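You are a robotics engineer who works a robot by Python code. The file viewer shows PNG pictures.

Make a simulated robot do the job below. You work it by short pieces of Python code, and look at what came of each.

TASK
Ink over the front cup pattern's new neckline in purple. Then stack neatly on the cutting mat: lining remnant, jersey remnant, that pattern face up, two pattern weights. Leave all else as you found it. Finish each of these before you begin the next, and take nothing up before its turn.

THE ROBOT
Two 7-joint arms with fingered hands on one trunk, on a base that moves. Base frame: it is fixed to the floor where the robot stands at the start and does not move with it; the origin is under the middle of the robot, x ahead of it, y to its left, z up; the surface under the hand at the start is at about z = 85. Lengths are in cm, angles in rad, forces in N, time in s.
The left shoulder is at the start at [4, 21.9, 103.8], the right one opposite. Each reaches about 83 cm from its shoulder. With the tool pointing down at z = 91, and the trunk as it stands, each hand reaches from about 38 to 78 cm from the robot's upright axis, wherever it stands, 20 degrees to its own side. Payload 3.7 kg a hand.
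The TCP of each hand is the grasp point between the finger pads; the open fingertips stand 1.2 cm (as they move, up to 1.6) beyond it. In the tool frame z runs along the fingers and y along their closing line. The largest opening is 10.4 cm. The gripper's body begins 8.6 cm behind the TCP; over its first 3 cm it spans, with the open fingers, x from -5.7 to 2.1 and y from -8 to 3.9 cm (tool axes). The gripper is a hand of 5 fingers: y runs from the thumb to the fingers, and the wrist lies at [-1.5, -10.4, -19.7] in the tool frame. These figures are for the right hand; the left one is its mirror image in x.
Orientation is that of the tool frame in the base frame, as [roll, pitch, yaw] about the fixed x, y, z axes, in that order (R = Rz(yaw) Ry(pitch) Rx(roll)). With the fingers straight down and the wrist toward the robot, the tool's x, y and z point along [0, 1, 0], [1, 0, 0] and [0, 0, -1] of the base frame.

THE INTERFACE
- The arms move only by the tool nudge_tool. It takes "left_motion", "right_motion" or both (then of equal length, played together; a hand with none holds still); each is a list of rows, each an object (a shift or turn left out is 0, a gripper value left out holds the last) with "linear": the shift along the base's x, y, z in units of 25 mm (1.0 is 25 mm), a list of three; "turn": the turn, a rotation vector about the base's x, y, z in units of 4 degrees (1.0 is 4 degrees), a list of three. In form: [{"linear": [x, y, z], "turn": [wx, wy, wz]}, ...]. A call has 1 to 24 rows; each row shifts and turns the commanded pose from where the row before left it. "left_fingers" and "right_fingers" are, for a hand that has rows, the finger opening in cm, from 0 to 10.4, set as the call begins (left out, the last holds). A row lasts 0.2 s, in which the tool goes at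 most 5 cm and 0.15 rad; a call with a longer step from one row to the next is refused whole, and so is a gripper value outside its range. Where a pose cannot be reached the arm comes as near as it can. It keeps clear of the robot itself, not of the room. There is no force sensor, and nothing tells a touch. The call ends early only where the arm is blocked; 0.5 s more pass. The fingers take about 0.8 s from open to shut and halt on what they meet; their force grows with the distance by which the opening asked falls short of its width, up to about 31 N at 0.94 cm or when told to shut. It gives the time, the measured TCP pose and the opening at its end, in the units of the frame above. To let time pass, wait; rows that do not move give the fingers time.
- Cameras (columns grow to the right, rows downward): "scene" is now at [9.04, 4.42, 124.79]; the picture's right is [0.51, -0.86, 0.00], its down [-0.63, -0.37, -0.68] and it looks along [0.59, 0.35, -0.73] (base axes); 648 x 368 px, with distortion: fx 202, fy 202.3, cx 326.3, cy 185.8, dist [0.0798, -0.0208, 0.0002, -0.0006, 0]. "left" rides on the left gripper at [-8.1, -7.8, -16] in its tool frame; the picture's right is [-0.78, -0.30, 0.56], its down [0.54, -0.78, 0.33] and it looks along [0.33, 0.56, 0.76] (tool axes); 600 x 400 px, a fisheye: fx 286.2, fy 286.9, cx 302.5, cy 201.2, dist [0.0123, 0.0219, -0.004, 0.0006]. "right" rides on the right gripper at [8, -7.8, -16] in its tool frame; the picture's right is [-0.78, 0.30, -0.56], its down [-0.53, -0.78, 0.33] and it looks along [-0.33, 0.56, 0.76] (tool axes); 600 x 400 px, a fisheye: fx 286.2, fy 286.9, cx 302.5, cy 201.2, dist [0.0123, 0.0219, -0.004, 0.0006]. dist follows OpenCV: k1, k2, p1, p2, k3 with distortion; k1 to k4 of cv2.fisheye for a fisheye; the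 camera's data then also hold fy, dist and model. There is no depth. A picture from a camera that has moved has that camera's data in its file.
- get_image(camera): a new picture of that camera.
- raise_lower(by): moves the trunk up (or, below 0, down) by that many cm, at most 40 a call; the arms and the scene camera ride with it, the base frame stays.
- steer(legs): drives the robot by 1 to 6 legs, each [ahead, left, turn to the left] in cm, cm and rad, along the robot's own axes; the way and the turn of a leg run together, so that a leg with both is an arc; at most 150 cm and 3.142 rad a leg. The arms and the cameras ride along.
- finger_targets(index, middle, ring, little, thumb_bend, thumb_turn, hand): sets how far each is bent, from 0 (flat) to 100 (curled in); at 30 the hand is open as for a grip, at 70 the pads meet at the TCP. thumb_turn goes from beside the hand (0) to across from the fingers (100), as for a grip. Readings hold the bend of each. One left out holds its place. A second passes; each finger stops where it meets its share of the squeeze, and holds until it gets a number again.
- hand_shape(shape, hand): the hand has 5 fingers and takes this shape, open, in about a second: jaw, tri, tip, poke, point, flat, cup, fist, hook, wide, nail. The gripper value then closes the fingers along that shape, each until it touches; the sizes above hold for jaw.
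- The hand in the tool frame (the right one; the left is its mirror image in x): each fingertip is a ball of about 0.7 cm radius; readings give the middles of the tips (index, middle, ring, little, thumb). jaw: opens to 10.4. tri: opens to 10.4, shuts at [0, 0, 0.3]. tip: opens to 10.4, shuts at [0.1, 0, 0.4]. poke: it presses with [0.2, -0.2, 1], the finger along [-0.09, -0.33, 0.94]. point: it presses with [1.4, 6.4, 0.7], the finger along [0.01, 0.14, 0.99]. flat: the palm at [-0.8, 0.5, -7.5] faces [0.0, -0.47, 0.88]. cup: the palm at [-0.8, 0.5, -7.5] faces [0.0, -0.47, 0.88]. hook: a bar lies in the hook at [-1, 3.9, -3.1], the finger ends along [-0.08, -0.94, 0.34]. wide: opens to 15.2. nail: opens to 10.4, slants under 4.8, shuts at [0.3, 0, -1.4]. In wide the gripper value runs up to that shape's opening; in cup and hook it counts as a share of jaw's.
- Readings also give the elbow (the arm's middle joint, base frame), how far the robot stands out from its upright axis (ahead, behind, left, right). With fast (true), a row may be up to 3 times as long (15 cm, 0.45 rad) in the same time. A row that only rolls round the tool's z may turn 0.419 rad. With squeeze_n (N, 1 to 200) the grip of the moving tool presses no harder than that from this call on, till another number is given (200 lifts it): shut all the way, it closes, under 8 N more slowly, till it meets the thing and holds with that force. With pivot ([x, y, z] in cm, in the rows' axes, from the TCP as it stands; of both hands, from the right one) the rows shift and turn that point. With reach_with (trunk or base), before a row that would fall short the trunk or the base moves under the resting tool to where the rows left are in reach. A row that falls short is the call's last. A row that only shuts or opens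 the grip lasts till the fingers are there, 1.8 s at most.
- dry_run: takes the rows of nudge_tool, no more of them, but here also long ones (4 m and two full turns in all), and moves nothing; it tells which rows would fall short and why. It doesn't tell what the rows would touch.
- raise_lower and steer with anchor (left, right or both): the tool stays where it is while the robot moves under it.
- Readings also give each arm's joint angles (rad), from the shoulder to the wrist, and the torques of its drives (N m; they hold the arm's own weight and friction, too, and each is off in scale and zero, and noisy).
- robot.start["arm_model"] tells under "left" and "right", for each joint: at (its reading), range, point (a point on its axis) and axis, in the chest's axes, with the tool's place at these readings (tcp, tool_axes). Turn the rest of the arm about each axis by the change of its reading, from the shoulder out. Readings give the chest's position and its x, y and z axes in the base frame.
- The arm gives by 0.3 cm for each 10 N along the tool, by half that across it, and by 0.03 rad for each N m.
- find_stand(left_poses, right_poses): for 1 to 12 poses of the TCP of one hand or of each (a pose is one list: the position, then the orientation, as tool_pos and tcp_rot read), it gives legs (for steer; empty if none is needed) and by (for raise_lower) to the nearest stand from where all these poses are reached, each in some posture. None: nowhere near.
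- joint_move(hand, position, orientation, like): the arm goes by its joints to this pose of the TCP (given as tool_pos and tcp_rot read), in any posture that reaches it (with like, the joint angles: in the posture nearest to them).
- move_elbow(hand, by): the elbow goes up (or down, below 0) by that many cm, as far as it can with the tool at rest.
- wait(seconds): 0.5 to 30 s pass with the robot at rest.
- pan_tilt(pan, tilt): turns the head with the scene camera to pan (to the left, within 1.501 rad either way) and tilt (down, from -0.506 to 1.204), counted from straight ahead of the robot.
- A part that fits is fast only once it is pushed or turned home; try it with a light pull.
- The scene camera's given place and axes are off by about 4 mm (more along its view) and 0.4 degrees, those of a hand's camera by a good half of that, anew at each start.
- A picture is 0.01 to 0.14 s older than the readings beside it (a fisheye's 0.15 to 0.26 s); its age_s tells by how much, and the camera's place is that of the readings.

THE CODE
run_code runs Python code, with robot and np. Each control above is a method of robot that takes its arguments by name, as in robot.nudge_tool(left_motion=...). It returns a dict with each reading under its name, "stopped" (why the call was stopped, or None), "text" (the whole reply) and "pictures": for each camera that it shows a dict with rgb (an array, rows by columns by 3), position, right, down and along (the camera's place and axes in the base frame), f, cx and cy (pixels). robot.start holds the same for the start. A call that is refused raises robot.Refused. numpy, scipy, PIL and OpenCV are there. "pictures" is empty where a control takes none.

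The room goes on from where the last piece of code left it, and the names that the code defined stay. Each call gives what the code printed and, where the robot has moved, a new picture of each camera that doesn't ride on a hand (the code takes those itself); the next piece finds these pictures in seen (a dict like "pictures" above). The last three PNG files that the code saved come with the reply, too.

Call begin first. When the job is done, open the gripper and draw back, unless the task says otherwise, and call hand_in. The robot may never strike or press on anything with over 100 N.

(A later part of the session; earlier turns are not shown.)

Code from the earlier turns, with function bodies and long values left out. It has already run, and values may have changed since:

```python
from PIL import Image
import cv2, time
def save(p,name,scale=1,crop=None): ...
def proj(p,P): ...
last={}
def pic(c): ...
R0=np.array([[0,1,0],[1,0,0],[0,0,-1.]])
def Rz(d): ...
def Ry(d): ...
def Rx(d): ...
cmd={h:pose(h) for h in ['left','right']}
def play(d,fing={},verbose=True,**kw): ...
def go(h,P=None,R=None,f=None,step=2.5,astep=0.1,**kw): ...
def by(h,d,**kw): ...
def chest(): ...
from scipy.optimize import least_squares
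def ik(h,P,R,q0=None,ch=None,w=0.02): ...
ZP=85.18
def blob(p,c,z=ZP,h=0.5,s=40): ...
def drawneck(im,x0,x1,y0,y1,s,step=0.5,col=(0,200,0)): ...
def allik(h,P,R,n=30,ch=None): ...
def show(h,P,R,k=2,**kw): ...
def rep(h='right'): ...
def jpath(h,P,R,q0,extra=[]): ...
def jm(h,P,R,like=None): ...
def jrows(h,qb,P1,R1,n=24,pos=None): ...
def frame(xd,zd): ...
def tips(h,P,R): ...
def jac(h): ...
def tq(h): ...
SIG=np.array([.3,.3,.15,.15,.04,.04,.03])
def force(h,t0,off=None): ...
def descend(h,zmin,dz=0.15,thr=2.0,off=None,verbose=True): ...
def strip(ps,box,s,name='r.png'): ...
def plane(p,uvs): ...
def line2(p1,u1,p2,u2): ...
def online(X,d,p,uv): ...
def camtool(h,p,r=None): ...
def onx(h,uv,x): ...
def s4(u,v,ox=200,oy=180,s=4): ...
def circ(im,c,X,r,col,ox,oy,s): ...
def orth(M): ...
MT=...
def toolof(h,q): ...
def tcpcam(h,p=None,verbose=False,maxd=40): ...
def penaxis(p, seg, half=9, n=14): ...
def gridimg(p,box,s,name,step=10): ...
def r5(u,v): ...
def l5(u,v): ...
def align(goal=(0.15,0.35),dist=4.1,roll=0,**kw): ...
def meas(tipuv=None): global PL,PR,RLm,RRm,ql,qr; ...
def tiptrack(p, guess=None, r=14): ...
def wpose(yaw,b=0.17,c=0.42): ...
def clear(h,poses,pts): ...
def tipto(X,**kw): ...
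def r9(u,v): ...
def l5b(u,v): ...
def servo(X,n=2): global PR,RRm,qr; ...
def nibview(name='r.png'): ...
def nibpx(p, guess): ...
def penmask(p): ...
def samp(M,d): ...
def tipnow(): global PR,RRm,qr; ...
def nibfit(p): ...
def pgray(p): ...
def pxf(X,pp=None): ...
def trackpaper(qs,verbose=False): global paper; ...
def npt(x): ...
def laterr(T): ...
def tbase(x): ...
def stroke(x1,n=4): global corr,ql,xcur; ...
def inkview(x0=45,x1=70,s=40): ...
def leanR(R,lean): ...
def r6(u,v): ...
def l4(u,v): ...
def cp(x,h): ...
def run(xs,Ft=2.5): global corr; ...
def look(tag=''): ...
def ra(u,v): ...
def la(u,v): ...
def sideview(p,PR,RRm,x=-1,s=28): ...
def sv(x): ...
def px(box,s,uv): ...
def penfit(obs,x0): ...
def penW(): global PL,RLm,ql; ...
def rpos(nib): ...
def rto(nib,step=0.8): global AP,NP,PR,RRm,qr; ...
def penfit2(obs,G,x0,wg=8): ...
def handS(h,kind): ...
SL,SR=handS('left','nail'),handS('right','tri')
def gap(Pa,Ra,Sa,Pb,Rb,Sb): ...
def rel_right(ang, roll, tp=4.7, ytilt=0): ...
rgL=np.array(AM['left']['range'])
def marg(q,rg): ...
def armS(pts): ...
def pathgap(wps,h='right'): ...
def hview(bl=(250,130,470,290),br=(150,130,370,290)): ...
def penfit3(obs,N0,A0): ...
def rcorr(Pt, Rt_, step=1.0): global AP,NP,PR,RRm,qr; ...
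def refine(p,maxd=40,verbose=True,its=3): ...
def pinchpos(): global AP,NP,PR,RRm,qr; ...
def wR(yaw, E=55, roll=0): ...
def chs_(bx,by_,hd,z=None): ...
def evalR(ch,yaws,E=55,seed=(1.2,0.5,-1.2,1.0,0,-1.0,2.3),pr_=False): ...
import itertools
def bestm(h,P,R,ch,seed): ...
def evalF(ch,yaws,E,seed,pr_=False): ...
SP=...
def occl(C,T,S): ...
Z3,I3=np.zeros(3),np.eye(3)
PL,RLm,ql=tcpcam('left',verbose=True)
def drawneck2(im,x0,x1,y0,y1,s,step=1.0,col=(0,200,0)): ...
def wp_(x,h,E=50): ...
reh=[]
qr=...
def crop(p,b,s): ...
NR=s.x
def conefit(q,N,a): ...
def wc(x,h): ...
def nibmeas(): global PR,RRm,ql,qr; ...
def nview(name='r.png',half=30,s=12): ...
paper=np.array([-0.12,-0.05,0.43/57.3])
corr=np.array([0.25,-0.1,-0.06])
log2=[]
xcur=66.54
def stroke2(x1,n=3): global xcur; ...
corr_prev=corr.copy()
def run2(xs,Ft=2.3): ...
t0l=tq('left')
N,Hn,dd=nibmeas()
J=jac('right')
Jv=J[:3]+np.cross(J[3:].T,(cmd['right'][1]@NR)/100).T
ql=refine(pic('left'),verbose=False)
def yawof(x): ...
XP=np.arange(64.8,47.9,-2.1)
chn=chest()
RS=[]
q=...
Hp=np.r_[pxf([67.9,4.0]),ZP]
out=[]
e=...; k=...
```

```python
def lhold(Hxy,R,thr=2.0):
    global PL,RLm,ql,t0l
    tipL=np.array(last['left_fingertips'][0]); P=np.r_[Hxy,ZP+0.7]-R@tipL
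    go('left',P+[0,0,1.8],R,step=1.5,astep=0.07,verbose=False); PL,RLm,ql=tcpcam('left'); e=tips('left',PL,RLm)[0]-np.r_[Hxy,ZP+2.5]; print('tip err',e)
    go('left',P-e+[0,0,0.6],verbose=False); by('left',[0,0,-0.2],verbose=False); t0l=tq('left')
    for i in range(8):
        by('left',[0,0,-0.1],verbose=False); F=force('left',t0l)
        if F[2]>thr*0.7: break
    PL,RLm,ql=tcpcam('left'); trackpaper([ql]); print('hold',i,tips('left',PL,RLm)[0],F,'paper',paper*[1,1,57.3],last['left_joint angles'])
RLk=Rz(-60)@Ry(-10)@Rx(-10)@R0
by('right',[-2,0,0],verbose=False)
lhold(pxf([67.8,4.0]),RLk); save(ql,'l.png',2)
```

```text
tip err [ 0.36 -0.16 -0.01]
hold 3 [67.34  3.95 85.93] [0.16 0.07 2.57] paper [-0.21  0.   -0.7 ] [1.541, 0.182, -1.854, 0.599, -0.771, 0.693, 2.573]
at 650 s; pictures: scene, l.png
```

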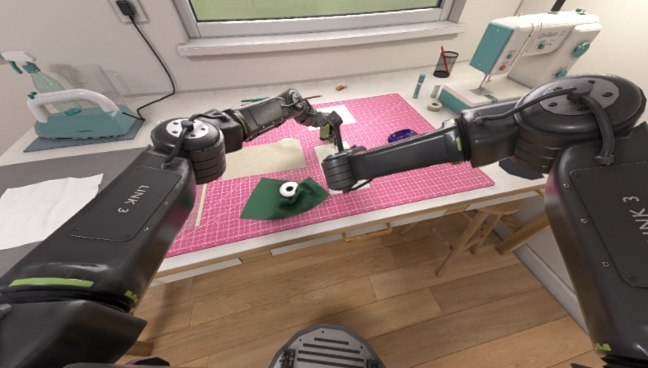

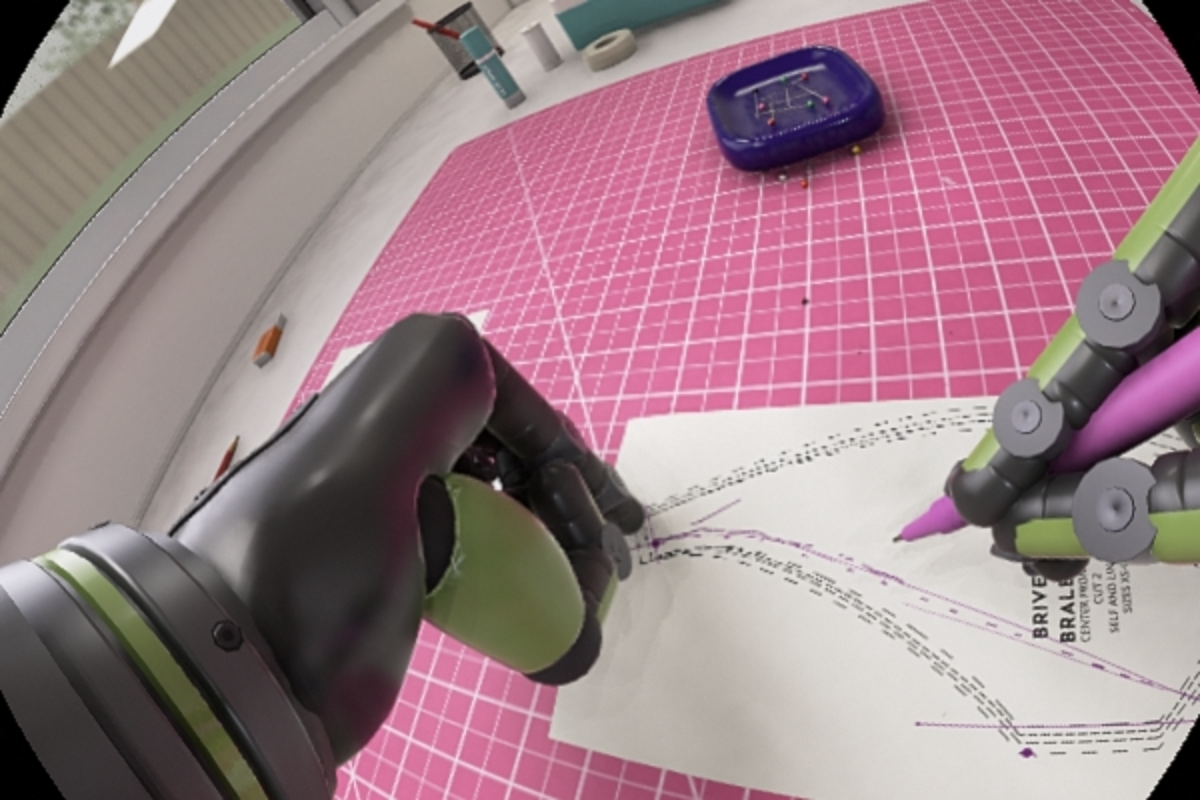

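```python
def portho(q,pp,x0=44,x1=71,y0=-2,y1=14,s=25):
    xs=x1-(np.arange(int((x1-x0)*s))+.5)/s; ys=y1-(np.arange(int((y1-y0)*s))+.5)/s; X,Y=np.meshgrid(xs,ys,indexing='ij')
    Wd=pxf(np.stack([X,Y],-1),pp); uv=proj(q,np.concatenate([Wd,np.full(X.shape+(1,),ZP)],-1)).astype(np.float32)
    return cv2.remap(q['rgb'],uv[...,0],uv[...,1],cv2.INTER_CUBIC)
def pg2(q,pp): return cv2.GaussianBlur(portho(q,pp)[...,1].astype(np.float32),(0,0),1.6)
PATCH2=[(54.6,10.4),(57.4,9.9),(51,9.9),(68.5,12.1),(68.6,0.2),(66.3,5.6),(64,5.9),(62,6.3),(60,7.2),(58,8.3),(56,9.3),(64.5,2.9),(61.5,1.5),(58,0.6),(53.9,6.1),(52.4,6.1),(56.5,3.3),(48,9.7),(47.9,6.5),(47.9,2.4)]
def setref(q):
    global REF2; REF2=pg2(q,paper)
def track2(q,verbose=False):
    global paper
    for it in range(2):
        g=pg2(q,paper); A=[];B=[]
        for c in PATCH2:
            i,j=int(round((71-c[0])*25)),int(round((14-c[1])*25)); h=18; m=9; T=REF2[i-h:i+h,j-h:j+h]
            if T.std()<4 or T.min()<40: continue
            r=cv2.matchTemplate(g[i-h-m:i+h+m,j-h-m:j+h+m],T,cv2.TM_CCOEFF_NORMED); a,b=np.unravel_index(r.argmax(),r.shape)
            if r.max()<0.8 or min(a,b)<1 or max(a,b)>2*m-1: continue
            da=(r[a-1,b]-r[a+1,b])/(2*(r[a-1,b]-2*r[a,b]+r[a+1,b])); db=(r[a,b-1]-r[a,b+1])/(2*(r[a,b-1]-2*r[a,b]+r[a,b+1]))
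            A.append(c); B.append(pxf([c[0]-(a+da-m)/25,c[1]-(b+db-m)/25]))
        if len(A)<3: print('paper not tracked'); return 0
        A=np.array(A);B=np.array(B); paper=least_squares(lambda pp:(pxf(A,pp)-B).ravel(),paper,loss='cauchy',f_scale=0.025).x
    if verbose: print(np.c_[A,pxf(A)-B])
    return len(A)
trackpaper([ql],verbose=True); setref(ql); track2(ql,True)
im=portho(ql,paper,46,69,2,12,50); Image.fromarray(np.hstack([im,drawneck(im.copy(),46,69,2,12,50,step=1.0)])).save('o1.png')
N,Hn,dd=nibmeas(); print(N,dd); nview()
```

```text
2 [[54.8  10.2  -0.18  0.04  0.01 -0.01]
 [68.6   0.6  -0.27 -0.15 -0.01  0.01]]
[[54.6 10.4 -0.  -0. ]
 [57.4  9.9  0.  -0. ]
 [68.5 12.1  0.   0. ]
 [68.6  0.2  0.   0. ]
 [66.3  5.6  0.  -0. ]
 [64.   5.9  0.  -0. ]
 [62.   6.3  0.   0. ]
 [60.   7.2  0.   0. ]
 [58.   8.3  0.  -0. ]
 [56.   9.3  0.  -0. ]
 [64.5  2.9 -0.   0. ]
 [61.5  1.5  0.  -0. ]
 [58.   0.6  0.   0. ]
 [52.4  6.1 -0.   0. ]
 [56.5  3.3 -0.   0. ]]
[58.43  5.54 87.08] [ 0.03 -0.21]
at 650 s; pictures: o1.png, r.png
```

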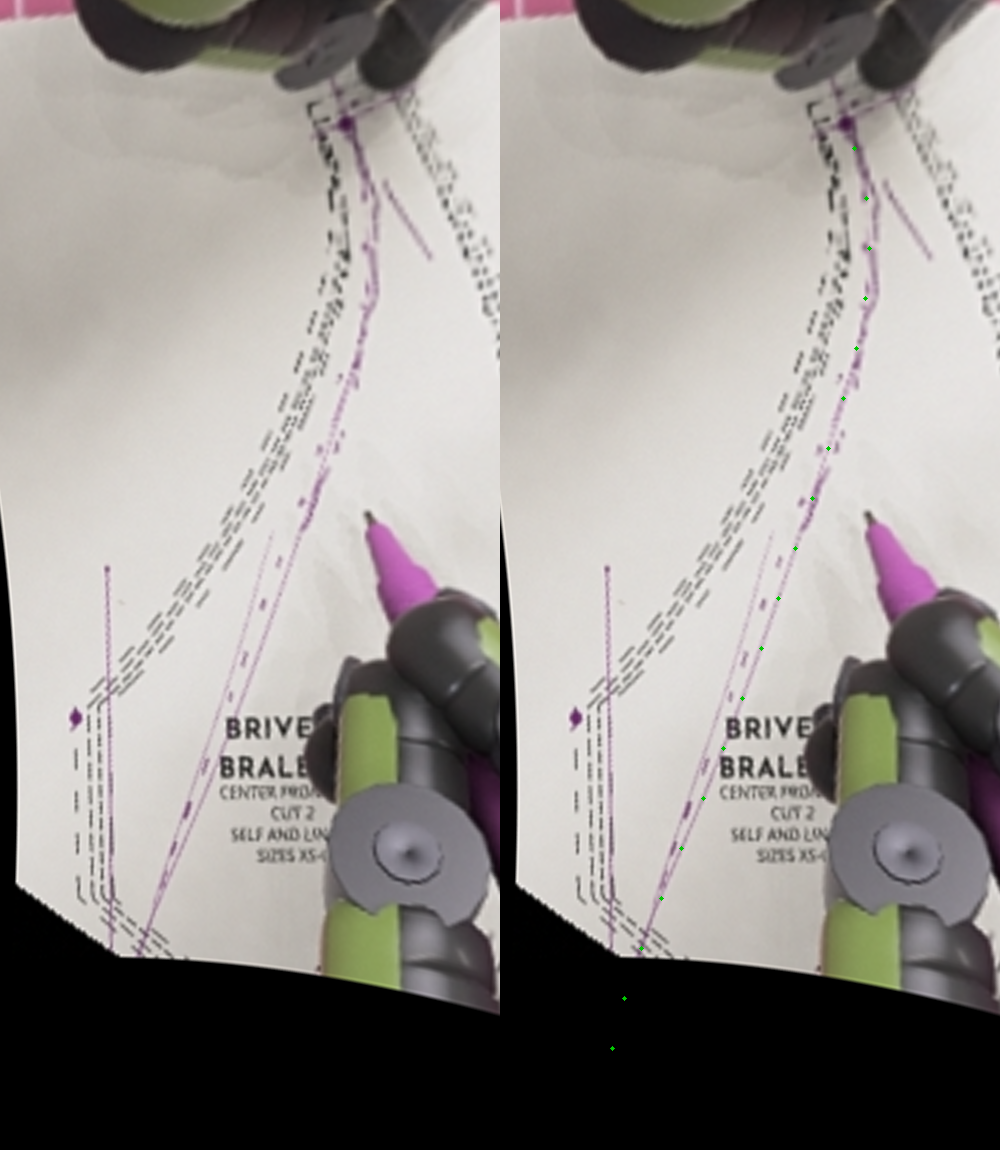

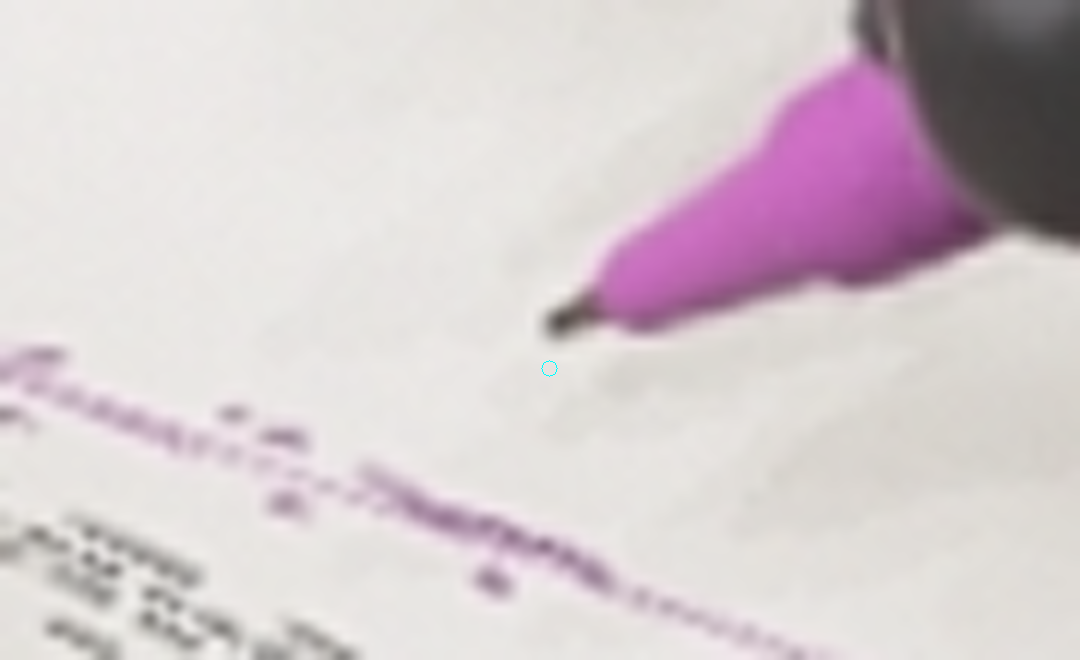

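```python
NR=np.array([-0.77,2.06,4.45]); AR=np.array([2.51,-1.06,-10.73])-NR; AR/=np.linalg.norm(AR)
def Sf(x): return (tq('right')[4]-tbase(x)[4]-S0)/0.3
def touch(x,thr=1.0):
    global xcur,S0,corr_prev
    go('right',*wc(x+0.4,1.3),step=1.2,verbose=False); go('right',*wc(x,0.8),verbose=False); go('right',*wc(x,0.5),verbose=False)
    N,Hn,dd=nibmeas(); track2(ql); S0=tq('right')[4]-tbase(x)[4]; e=N-np.r_[npt(x),ZP+0.5]; print('hover err',e,'defl',dd,'S0 %.2f'%S0); corr[:2]-=0.7*e[:2]; corr[2]-=0.5*e[2]; corr[2]+=0.3
    for i in range(8):
        go('right',*wc(x,0),verbose=False); N,Hn,dd=nibmeas(); S=Sf(x); print('  corr',corr,'nom',N-np.r_[npt(x),ZP],'seen',Hn[:2]-npt(x),'defl',dd,'S %.1f'%S)
        if S>thr or N[2]<ZP-0.15: break
        corr[2]-=0.1 if N[2]>ZP+0.12 else 0.06
    xcur=x; corr_prev=corr.copy(); track2(ql); log2.append((x,x,laterr(Hn)[1],laterr(N)[1],N,dd,S,paper.copy()))
def stroke2(x1,n=3):
    global xcur,corr_prev
    rows=[]
    for s_,x in zip(np.linspace(0,1,n+1)[1:],np.linspace(xcur,x1,n+1)[1:]):
        P,R=wp_(x,0); rows.append((P+corr_prev+(corr-corr_prev)*min(1,s_*1.5),R))
    play({'right':rows},verbose=False); xcur=x1; corr_prev=corr.copy()
    N,Hn,dd=nibmeas(); k=track2(ql); S=Sf(x1)
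    xs,le=laterr(Hn if Hn is not None else N); xs2,le2=laterr(N)
    print('x %.1f at %.2f lat %.2f (nom %.2f) nomz %.2f'%(x1,xs,le,le2,N[2]-ZP),'defl',dd,'S %.1f'%S,'paper',paper*[1,1,57.3],k,'corr',corr,'Fl %.1f'%force('left',t0l)[2])
    log2.append((x1,xs,le,le2,N,dd,S,paper.copy())); return le,N,dd,S
def run2(xs,Ft=1.7):
    for x in xs:
        x_,xs_,le,le2,N,dd,S,pp=log2[-1]
        corr[1]+=-0.5*le; corr[2]+=np.clip((S-Ft)*0.035,-0.05,0.07)
        le,N,dd,S=stroke2(x)
        if dd is None or abs(le)>0.25 or S>4.5 or abs(dd).max()>0.45 or abs(paper-pp)[:2].max()>0.3: print('halt'); break
corr=np.array([0.2,-0.03,-0.06]); touch(65.2)
run2([64.6,64.0,63.4]); nview(half=40,s=10)
```

```text
hover err [-0.05 -0.03 -0.08] defl None S0 -0.04
Traceback (most recent call last):
  File "code168", line 28, in <module>
    corr=np.array([0.2,-0.03,-0.06]); touch(65.2)
                                      ~~~~~^^^^^^
  File "code168", line 8, in touch
    go('right',*wc(x,0),verbose=False); N,Hn,dd=nibmeas(); S=Sf(x); print('  corr',corr,'nom',N-np.r_[npt(x),ZP],'seen',Hn[:2]-npt(x),'defl',dd,'S %.1f'%S)
                                                                                                                        ~~^^^^
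TypeError: 'NoneType' object is not subscriptable
at 653 s; pictures: scene
```

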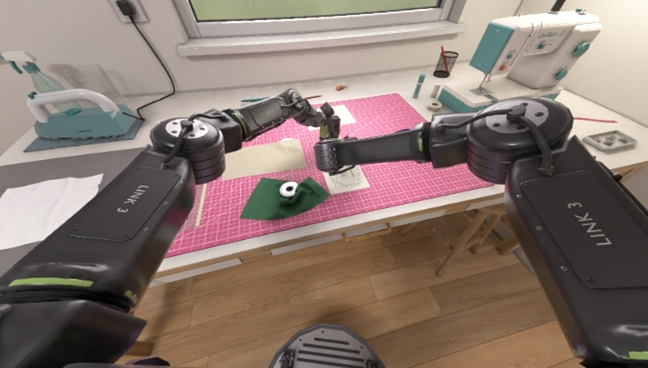

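```python
nview(half=45,s=9); save(ql,'l.png',2); print(N,corr)
```

```text
[58.43  5.54 87.08] [ 0.23 -0.01  0.28]
at 653 s; pictures: r.png, l.png
```

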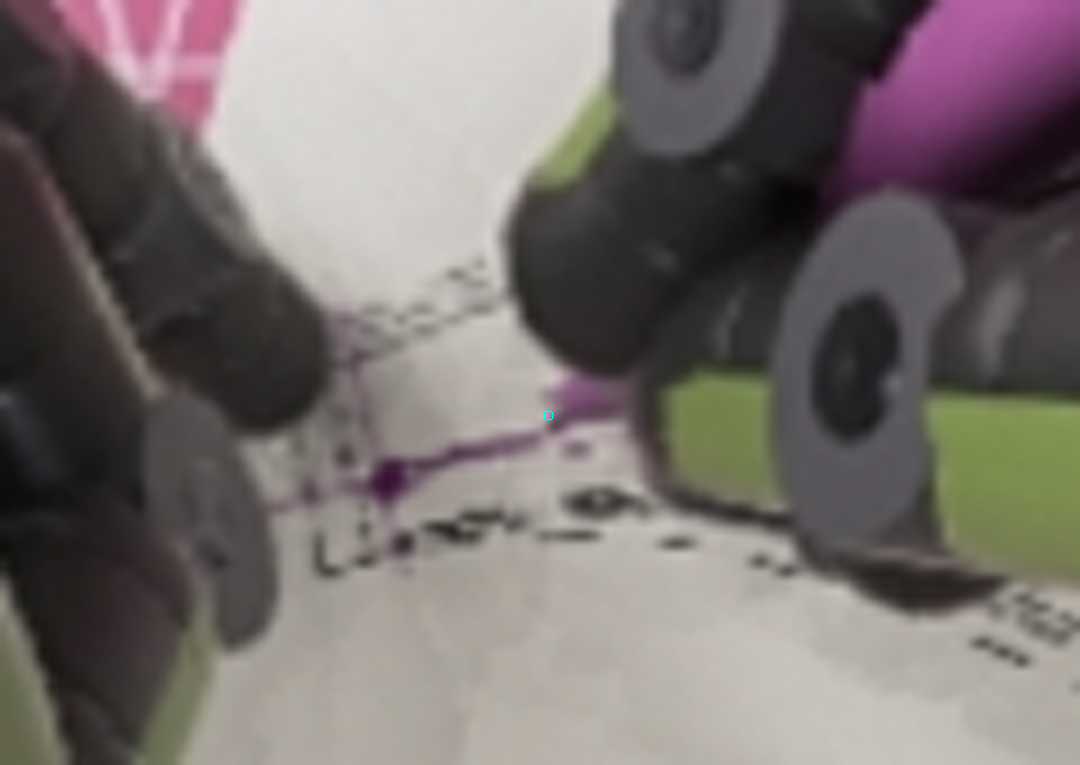

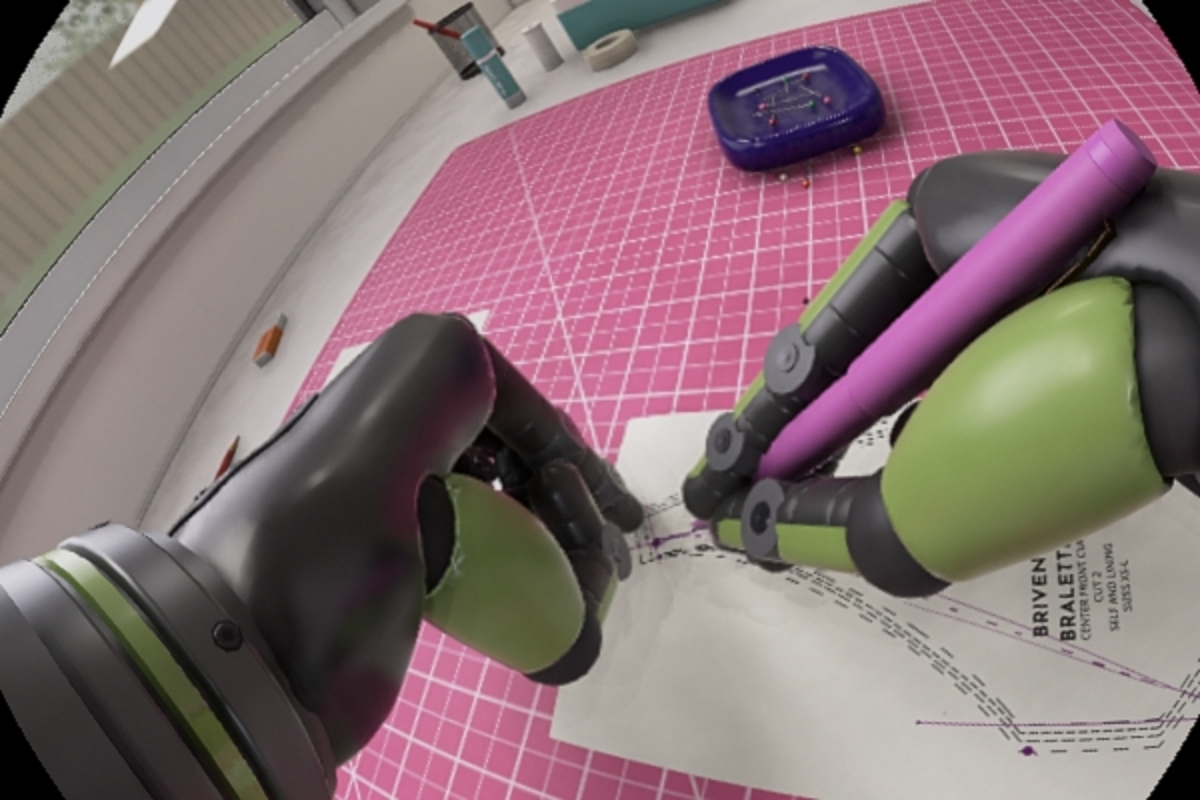

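```python
nibmeas0=globals().get('nibmeas0',nibmeas)
def nibmeas():
    N,Hn,dd=nibmeas0()
    if Hn is None or N[0]>62.6 and RLk is not None and ql['position'][1]<13: return N,N.copy(),np.zeros(2)
    return N,Hn,dd
corr=np.array([0.23,-0.01,-0.02]); touch(65.2)
run2([64.6,64.0,63.4,62.8]); nview(half=45,s=9)
```

```text
paper not tracked
hover err [0.02 0.08 0.04] defl [0. 0.] S0 -0.09
  corr [ 0.22 -0.07  0.26] nom [ 0.01 -0.05  0.26] seen [ 0.01 -0.05] defl [0. 0.] S 0.1
  corr [ 0.22 -0.07  0.16] nom [-0.04 -0.06  0.13] seen [-0.04 -0.06] defl [0. 0.] S 0.2
  corr [ 0.22 -0.07  0.06] nom [ 0.   -0.05  0.09] seen [ 0.   -0.05] defl [0. 0.] S 0.0
  corr [ 0.22 -0.07  0.  ] nom [ 0.01 -0.04  0.  ] seen [ 0.01 -0.04] defl [0. 0.] S 0.0
  corr [ 0.22 -0.07 -0.06] nom [ 0.08 -0.09 -0.03] seen [ 0.08 -0.09] defl [0. 0.] S 1.0
paper not tracked
x 64.6 at 64.62 lat -0.13 (nom -0.13) nomz -0.03 defl [0. 0.] S 0.9 paper [-0.12 -0.27  0.21] 0 corr [ 0.22 -0.09 -0.08] Fl 3.0
x 64.0 at 63.92 lat 0.13 (nom 0.13) nomz -0.04 defl [0. 0.] S 1.2 paper [ 0.01 -0.41  0.43] 9 corr [ 0.22 -0.03 -0.11] Fl 1.8
x 63.4 at 63.48 lat 0.01 (nom 0.01) nomz -0.06 defl [0. 0.] S 2.0 paper [ 0.09 -0.37 -0.31] 11 corr [ 0.22 -0.09 -0.13] Fl 3.2
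x 62.8 at 62.88 lat -0.03 (nom -0.03) nomz -0.05 defl [0. 0.] S 1.5 paper [ 0.11 -0.35 -0.6 ] 11 corr [ 0.22 -0.1  -0.12] Fl 3.3
at 664 s; pictures: scene, r.png
```

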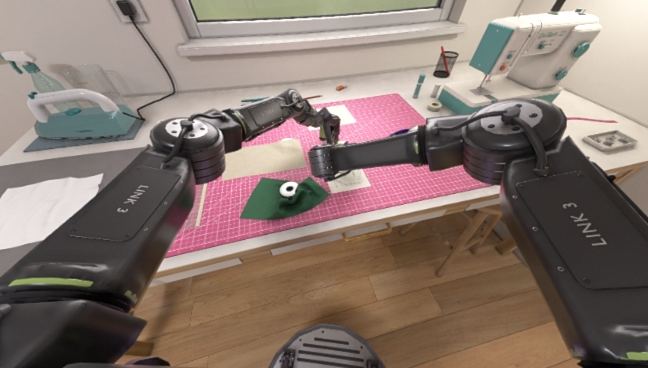

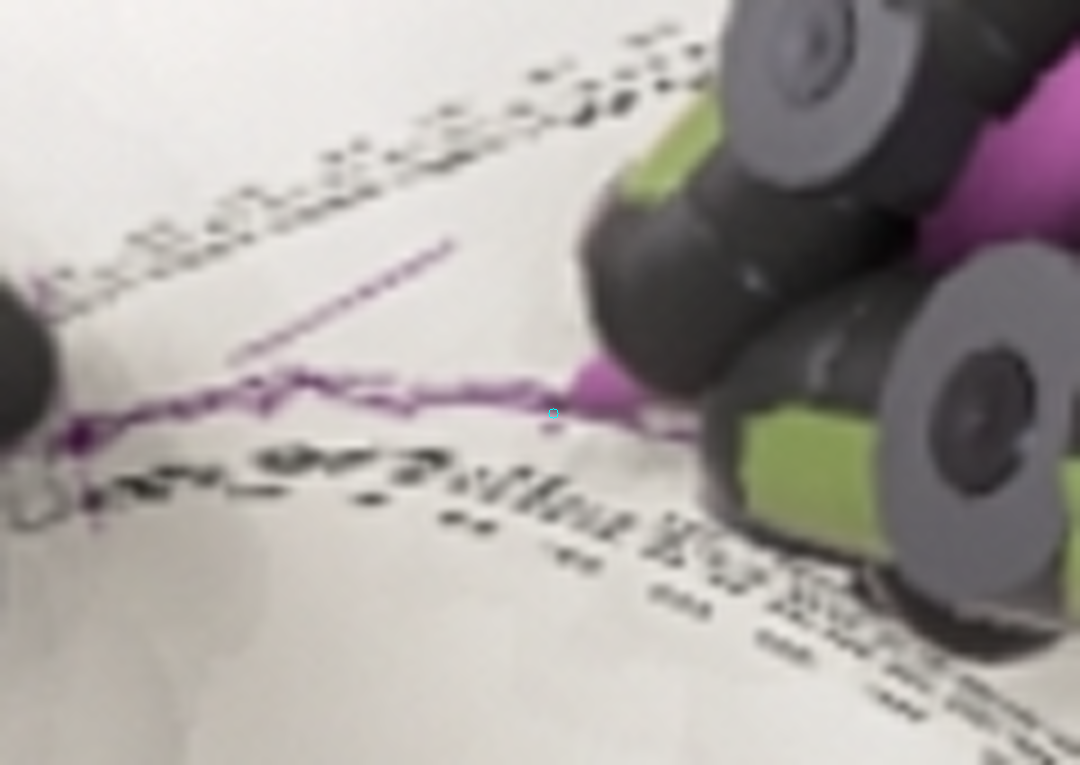

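```python
by('right',[0,0,0.8],verbose=False); by('right',[-3,0.7,0.7],verbose=False); by('left',[0,0,1.5],step=0.8,verbose=False)
ql=refine(pic('left'),verbose=False); print(track2(ql),paper*[1,1,57.3])
RLk=Rz(-60)@Rx(-15)@R0
go('left',[66.5,11,88.5],RLk,step=1.5,astep=0.07)
ql=refine(pic('left'),verbose=True); print(track2(ql,True),paper*[1,1,57.3]); p2_=paper.copy(); trackpaper([ql],verbose=True); print(paper*[1,1,57.3]); paper=(paper+p2_)/2
im=portho(ql,paper,46,69,2,12,50); Image.fromarray(np.hstack([im,drawneck(im.copy(),46,69,2,12,50,step=1.0)])).save('o1.png')
N,Hn,dd=nibmeas(); print(N,dd)
```

```text
11 [ 0.1  -0.34 -0.7 ]
left at [66.42 10.89 88.53] err [-0.08 -0.11  0.03] aerr [0.05 0.31 0.26] w 0.0 t 669.1
n 321 / 327 dpos [ 0.19  0.11 -0.12]
[[54.6  10.4  -0.    0.01]
 [57.4   9.9  -0.01  0.01]
 [68.6   0.2   0.06 -0.03]
 [66.3   5.6  -0.    0.02]
 [62.    6.3   0.   -0.01]
 [60.    7.2   0.01  0.01]
 [58.    8.3  -0.01 -0.01]
 [56.    9.3  -0.01  0.  ]
 [64.5   2.9  -0.01 -0.01]
 [61.5   1.5   0.02 -0.  ]]
10 [ 0.11 -0.35 -0.73]
4 [[48.1   9.75  0.15 -0.22 -0.01 -0.  ]
 [54.8  10.2   0.15 -0.31 -0.01  0.  ]
 [50.9   9.7   0.15 -0.26 -0.01  0.  ]
 [46.2  11.5   0.11 -0.19  0.06 -0.  ]]
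[ 0.09 -0.34 -0.75]
[59.87  5.13 86.49] [0.03 0.02]
at 669 s; pictures: scene, o1.png
```

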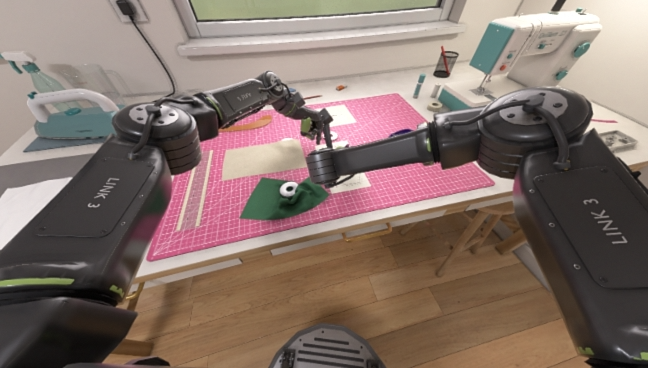

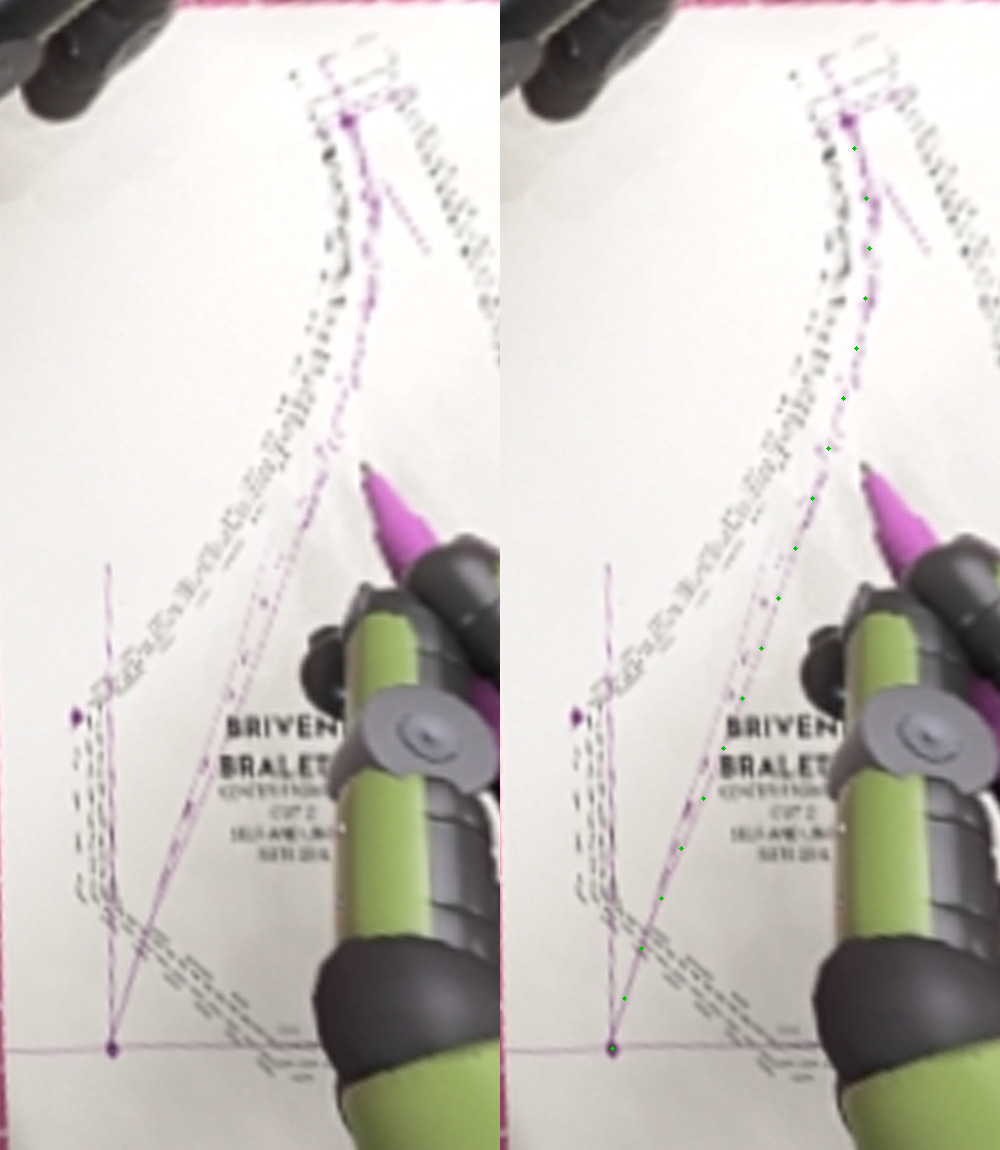

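```python
setref(ql); t0l=tq('left')
corr=np.array([0.22,-0.06,-0.05]); touch(63.2)
run2(np.arange(62.6,58.3,-0.6),Ft=1.8); nview(half=45,s=9)
```

```text
hover err [ 0.09 -0.01  0.29] defl [-0.01  0.16] S0 -0.08
  corr [ 0.16 -0.05  0.11] nom [-0.01 -0.04  0.19] seen [ 0.03 -0.14] defl [-0.01  0.01] S -0.3
  corr [ 0.16 -0.05  0.01] nom [ 0.01 -0.07  0.08] seen [ 0.03 -0.09] defl [-0.03  0.01] S 0.4
  corr [ 0.16 -0.05 -0.05] nom [ 0.04 -0.01 -0.03] seen [0.05 0.02] defl [-0.02  0.01] S 0.4
  corr [ 0.16 -0.05 -0.11] nom [ 0.04 -0.01 -0.03] seen [0.04 0.03] defl [-0.03  0.01] S 0.4
  corr [ 0.16 -0.05 -0.17] nom [ 0.04 -0.01 -0.03] seen [0.04 0.01] defl [-0.01 -0.01] S 1.1
x 62.6 at 62.80 lat 0.07 (nom 0.06) nomz -0.08 defl [-0.   -0.04] S 3.1 paper [ 0.09 -0.34 -0.69] 14 corr [ 0.16 -0.06 -0.2 ] Fl -1.1
x 62.0 at 62.10 lat 0.05 (nom 0.01) nomz -0.07 defl [0.07 0.05] S 2.7 paper [ 0.1  -0.33 -0.65] 14 corr [ 0.16 -0.1  -0.15] Fl -0.5
x 61.4 at 61.48 lat 0.02 (nom -0.04) nomz -0.05 defl [0.07 0.13] S 1.8 paper [ 0.1  -0.34 -0.66] 14 corr [ 0.16 -0.12 -0.12] Fl -0.7
x 60.8 at 60.88 lat 0.07 (nom 0.04) nomz -0.05 defl [0.04 0.04] S 1.3 paper [ 0.11 -0.33 -0.63] 13 corr [ 0.16 -0.13 -0.12] Fl -0.4
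x 60.2 at 60.38 lat 0.01 (nom -0.04) nomz -0.07 defl [0.04 0.05] S 2.0 paper [ 0.11 -0.33 -0.62] 14 corr [ 0.16 -0.16 -0.14] Fl -0.6
x 59.6 at 59.76 lat 0.02 (nom -0.03) nomz -0.06 defl [0.07 0.09] S 2.6 paper [ 0.1  -0.33 -0.62] 14 corr [ 0.16 -0.17 -0.13] Fl -0.4
x 59.0 at 59.08 lat 0.05 (nom -0.07) nomz -0.10 defl [-0.07  0.06] S 1.2 paper [ 0.1  -0.33 -0.62] 14 corr [ 0.16 -0.18 -0.1 ] Fl -0.8
x 58.4 at 58.54 lat 0.02 (nom -0.11) nomz -0.11 defl [-0.03  0.1 ] S 1.3 paper [ 0.06 -0.31 -0.61] 14 corr [ 0.16 -0.21 -0.12] Fl -0.3
at 681 s; pictures: scene, r.png
```

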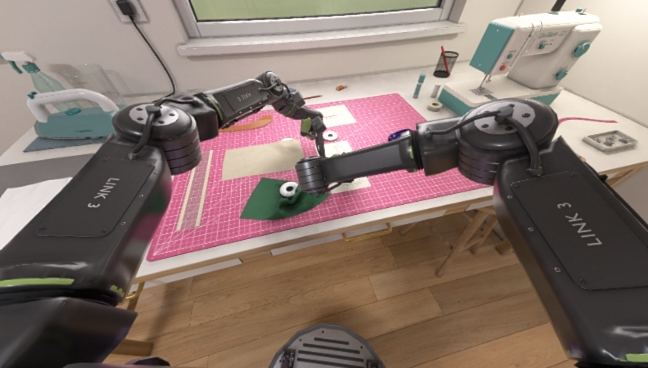

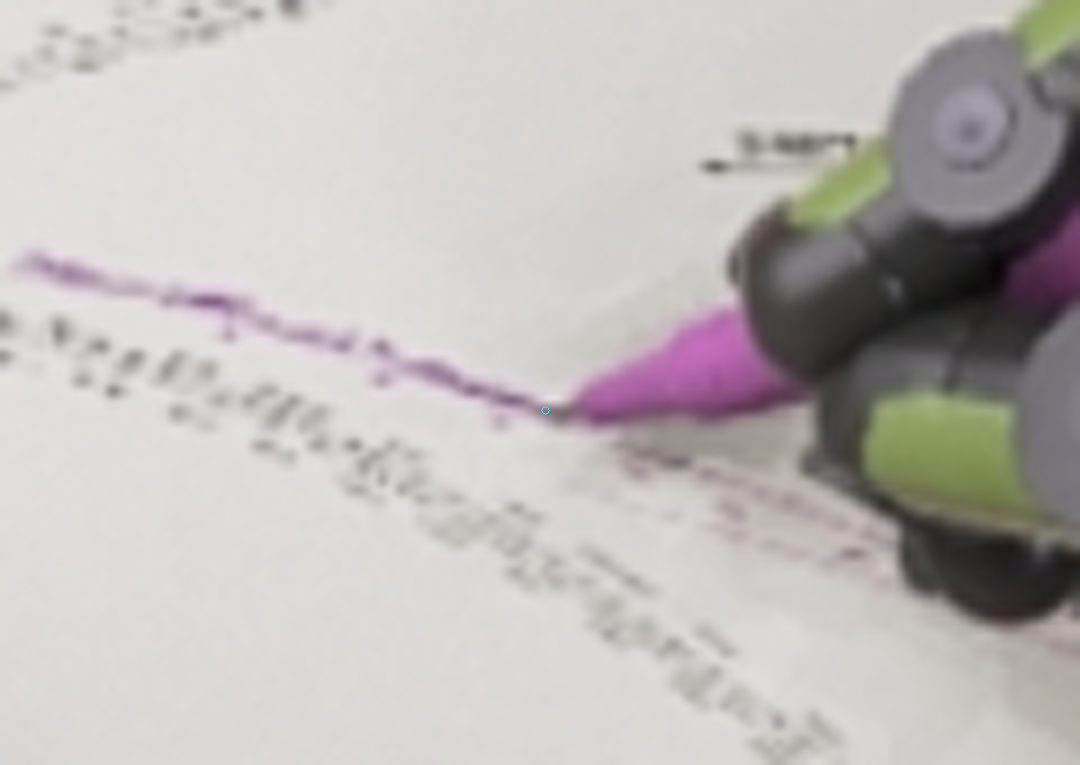

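```python
def run2(xs,Ft=1.7):
    for x in xs:
        x_,xs_,le,le2,N,dd,S,pp=log2[-1]
        corr[1]+=-0.5*(0.6*le+0.4*le2); corr[2]+=np.clip((S-Ft)*0.025,-0.04,0.06)
        le,N,dd,S=stroke2(x)
        if dd is None or abs(le)>0.25 or S>4.8 or abs(dd).max()>0.45 or abs(paper-pp)[:2].max()>0.3: print('halt'); break
run2(np.arange(57.8,51.1,-0.6),Ft=2.0); nview(half=45,s=9)
```

```text
x 57.8 at 58.00 lat -0.05 (nom -0.04) nomz 0.06 defl [0.22 0.18] S 4.3 paper [-0.11 -0.31 -0.58] 14 corr [ 0.16 -0.19 -0.14] Fl -0.0
x 57.2 at 57.24 lat -0.17 (nom -0.13) nomz 0.09 defl [0.3  0.21] S 3.6 paper [-0.1  -0.31 -0.6 ] 14 corr [ 0.16 -0.17 -0.08] Fl -0.7
x 56.6 at 56.40 lat -0.13 (nom -0.08) nomz 0.14 defl [0.31 0.23] S 2.6 paper [-0.13 -0.32 -0.57] 14 corr [ 0.16 -0.09 -0.04] Fl -1.1
x 56.0 at 55.82 lat 0.03 (nom 0.08) nomz 0.06 defl [0.25 0.13] S 1.4 paper [-0.12 -0.32 -0.58] 14 corr [ 0.16 -0.04 -0.02] Fl -1.0
x 55.4 at 55.36 lat -0.09 (nom -0.05) nomz 0.03 defl [0.19 0.08] S 2.8 paper [-0.13 -0.32 -0.57] 13 corr [ 0.16 -0.06 -0.04] Fl -0.4
x 54.8 at 54.70 lat -0.05 (nom 0.08) nomz 0.04 defl [0.27 0.02] S 2.2 paper [-0.13 -0.31 -0.7 ] 13 corr [ 0.16 -0.03 -0.02] Fl -0.3
x 54.2 at 54.00 lat 0.13 (nom 0.00) nomz 0.01 defl [0.28 0.36] S 1.4 paper [-0.11 -0.29 -0.9 ] 14 corr [ 0.16 -0.03 -0.01] Fl -0.2
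x 53.6 at 53.32 lat 0.21 (nom 0.10) nomz 0.05 defl [0.24 0.33] S 2.6 paper [-0.12 -0.3  -0.66] 14 corr [ 0.16 -0.07 -0.03] Fl -0.4
x 53.0 at 53.02 lat 0.06 (nom 0.05) nomz 0.10 defl [0.31 0.26] S 2.0 paper [-0.31 -0.34 -0.07] 12 corr [ 0.16 -0.15 -0.01] Fl -0.7
x 52.4 at 52.28 lat -0.13 (nom -0.05) nomz 0.06 defl [0.21 0.08] S 0.4 paper [-0.3  -0.35 -0.02] 12 corr [ 0.16 -0.18 -0.01] Fl -0.4
x 51.8 at 51.78 lat -0.18 (nom -0.11) nomz -0.05 defl [0.31 0.07] S 0.5 paper [-0.3  -0.35 -0.01] 12 corr [ 0.16 -0.13 -0.05] Fl -0.4
x 51.2 at 51.16 lat -0.05 (nom -0.01) nomz -0.04 defl [0.23 0.06] S 0.4 paper [-0.31 -0.35 -0.04] 13 corr [ 0.16 -0.05 -0.09] Fl -0.5
at 693 s; pictures: scene, r.png
```

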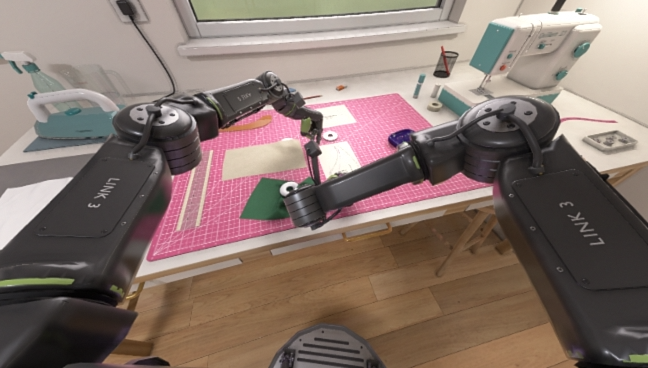

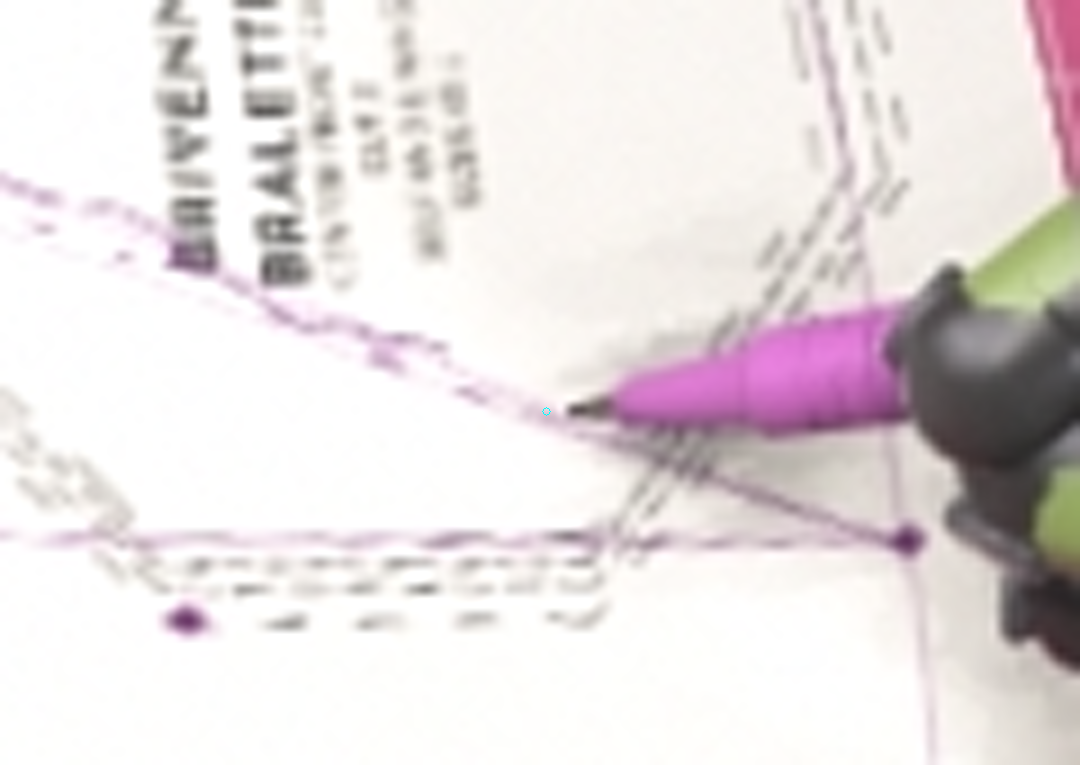

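```python
by('right',[0,0,0.8],verbose=False); by('right',[-2.5,0.7,0.2],verbose=False); N,Hn,dd=nibmeas(); print(dd); rep('right')
by('left',[-3.0,-1,0]); ql=refine(pic('left'),verbose=True); print(track2(ql),paper*[1,1,57.3]); N,Hn,dd=nibmeas(); print(dd)
im=portho(ql,paper,46,69,2,12,50); Image.fromarray(np.hstack([im,drawneck(im.copy(),46,69,2,12,50,step=1.0)])).save('o1.png'); nview(half=45,s=9)
```

```text
[0.41 0.05]
w 0.01 bend [69.0, 74.0, 100.0, 100.0, 70.0, 100.0] tips [[1.09, 0.38, 0.37], [-0.98, -0.48, 0.01], [-2.53, -0.44, -6.64], [-3.66, -0.51, -7.03], [0.24, 0.1, 0.19]] tq [13.13, -0.11, 6.91, -1.99, -0.68, 0.63, -0.07]
left at [63.56 10.04 88.65] err [0.06 0.04 0.15] aerr [-0.03  0.33  0.21] w 0.0 t 695.3
n 418 / 423 dpos [ 0.1  -0.25  0.06]
15 [-0.31 -0.35 -0.02]
[ 0.16 -0.03]
at 695 s; pictures: scene, o1.png, r.png
```

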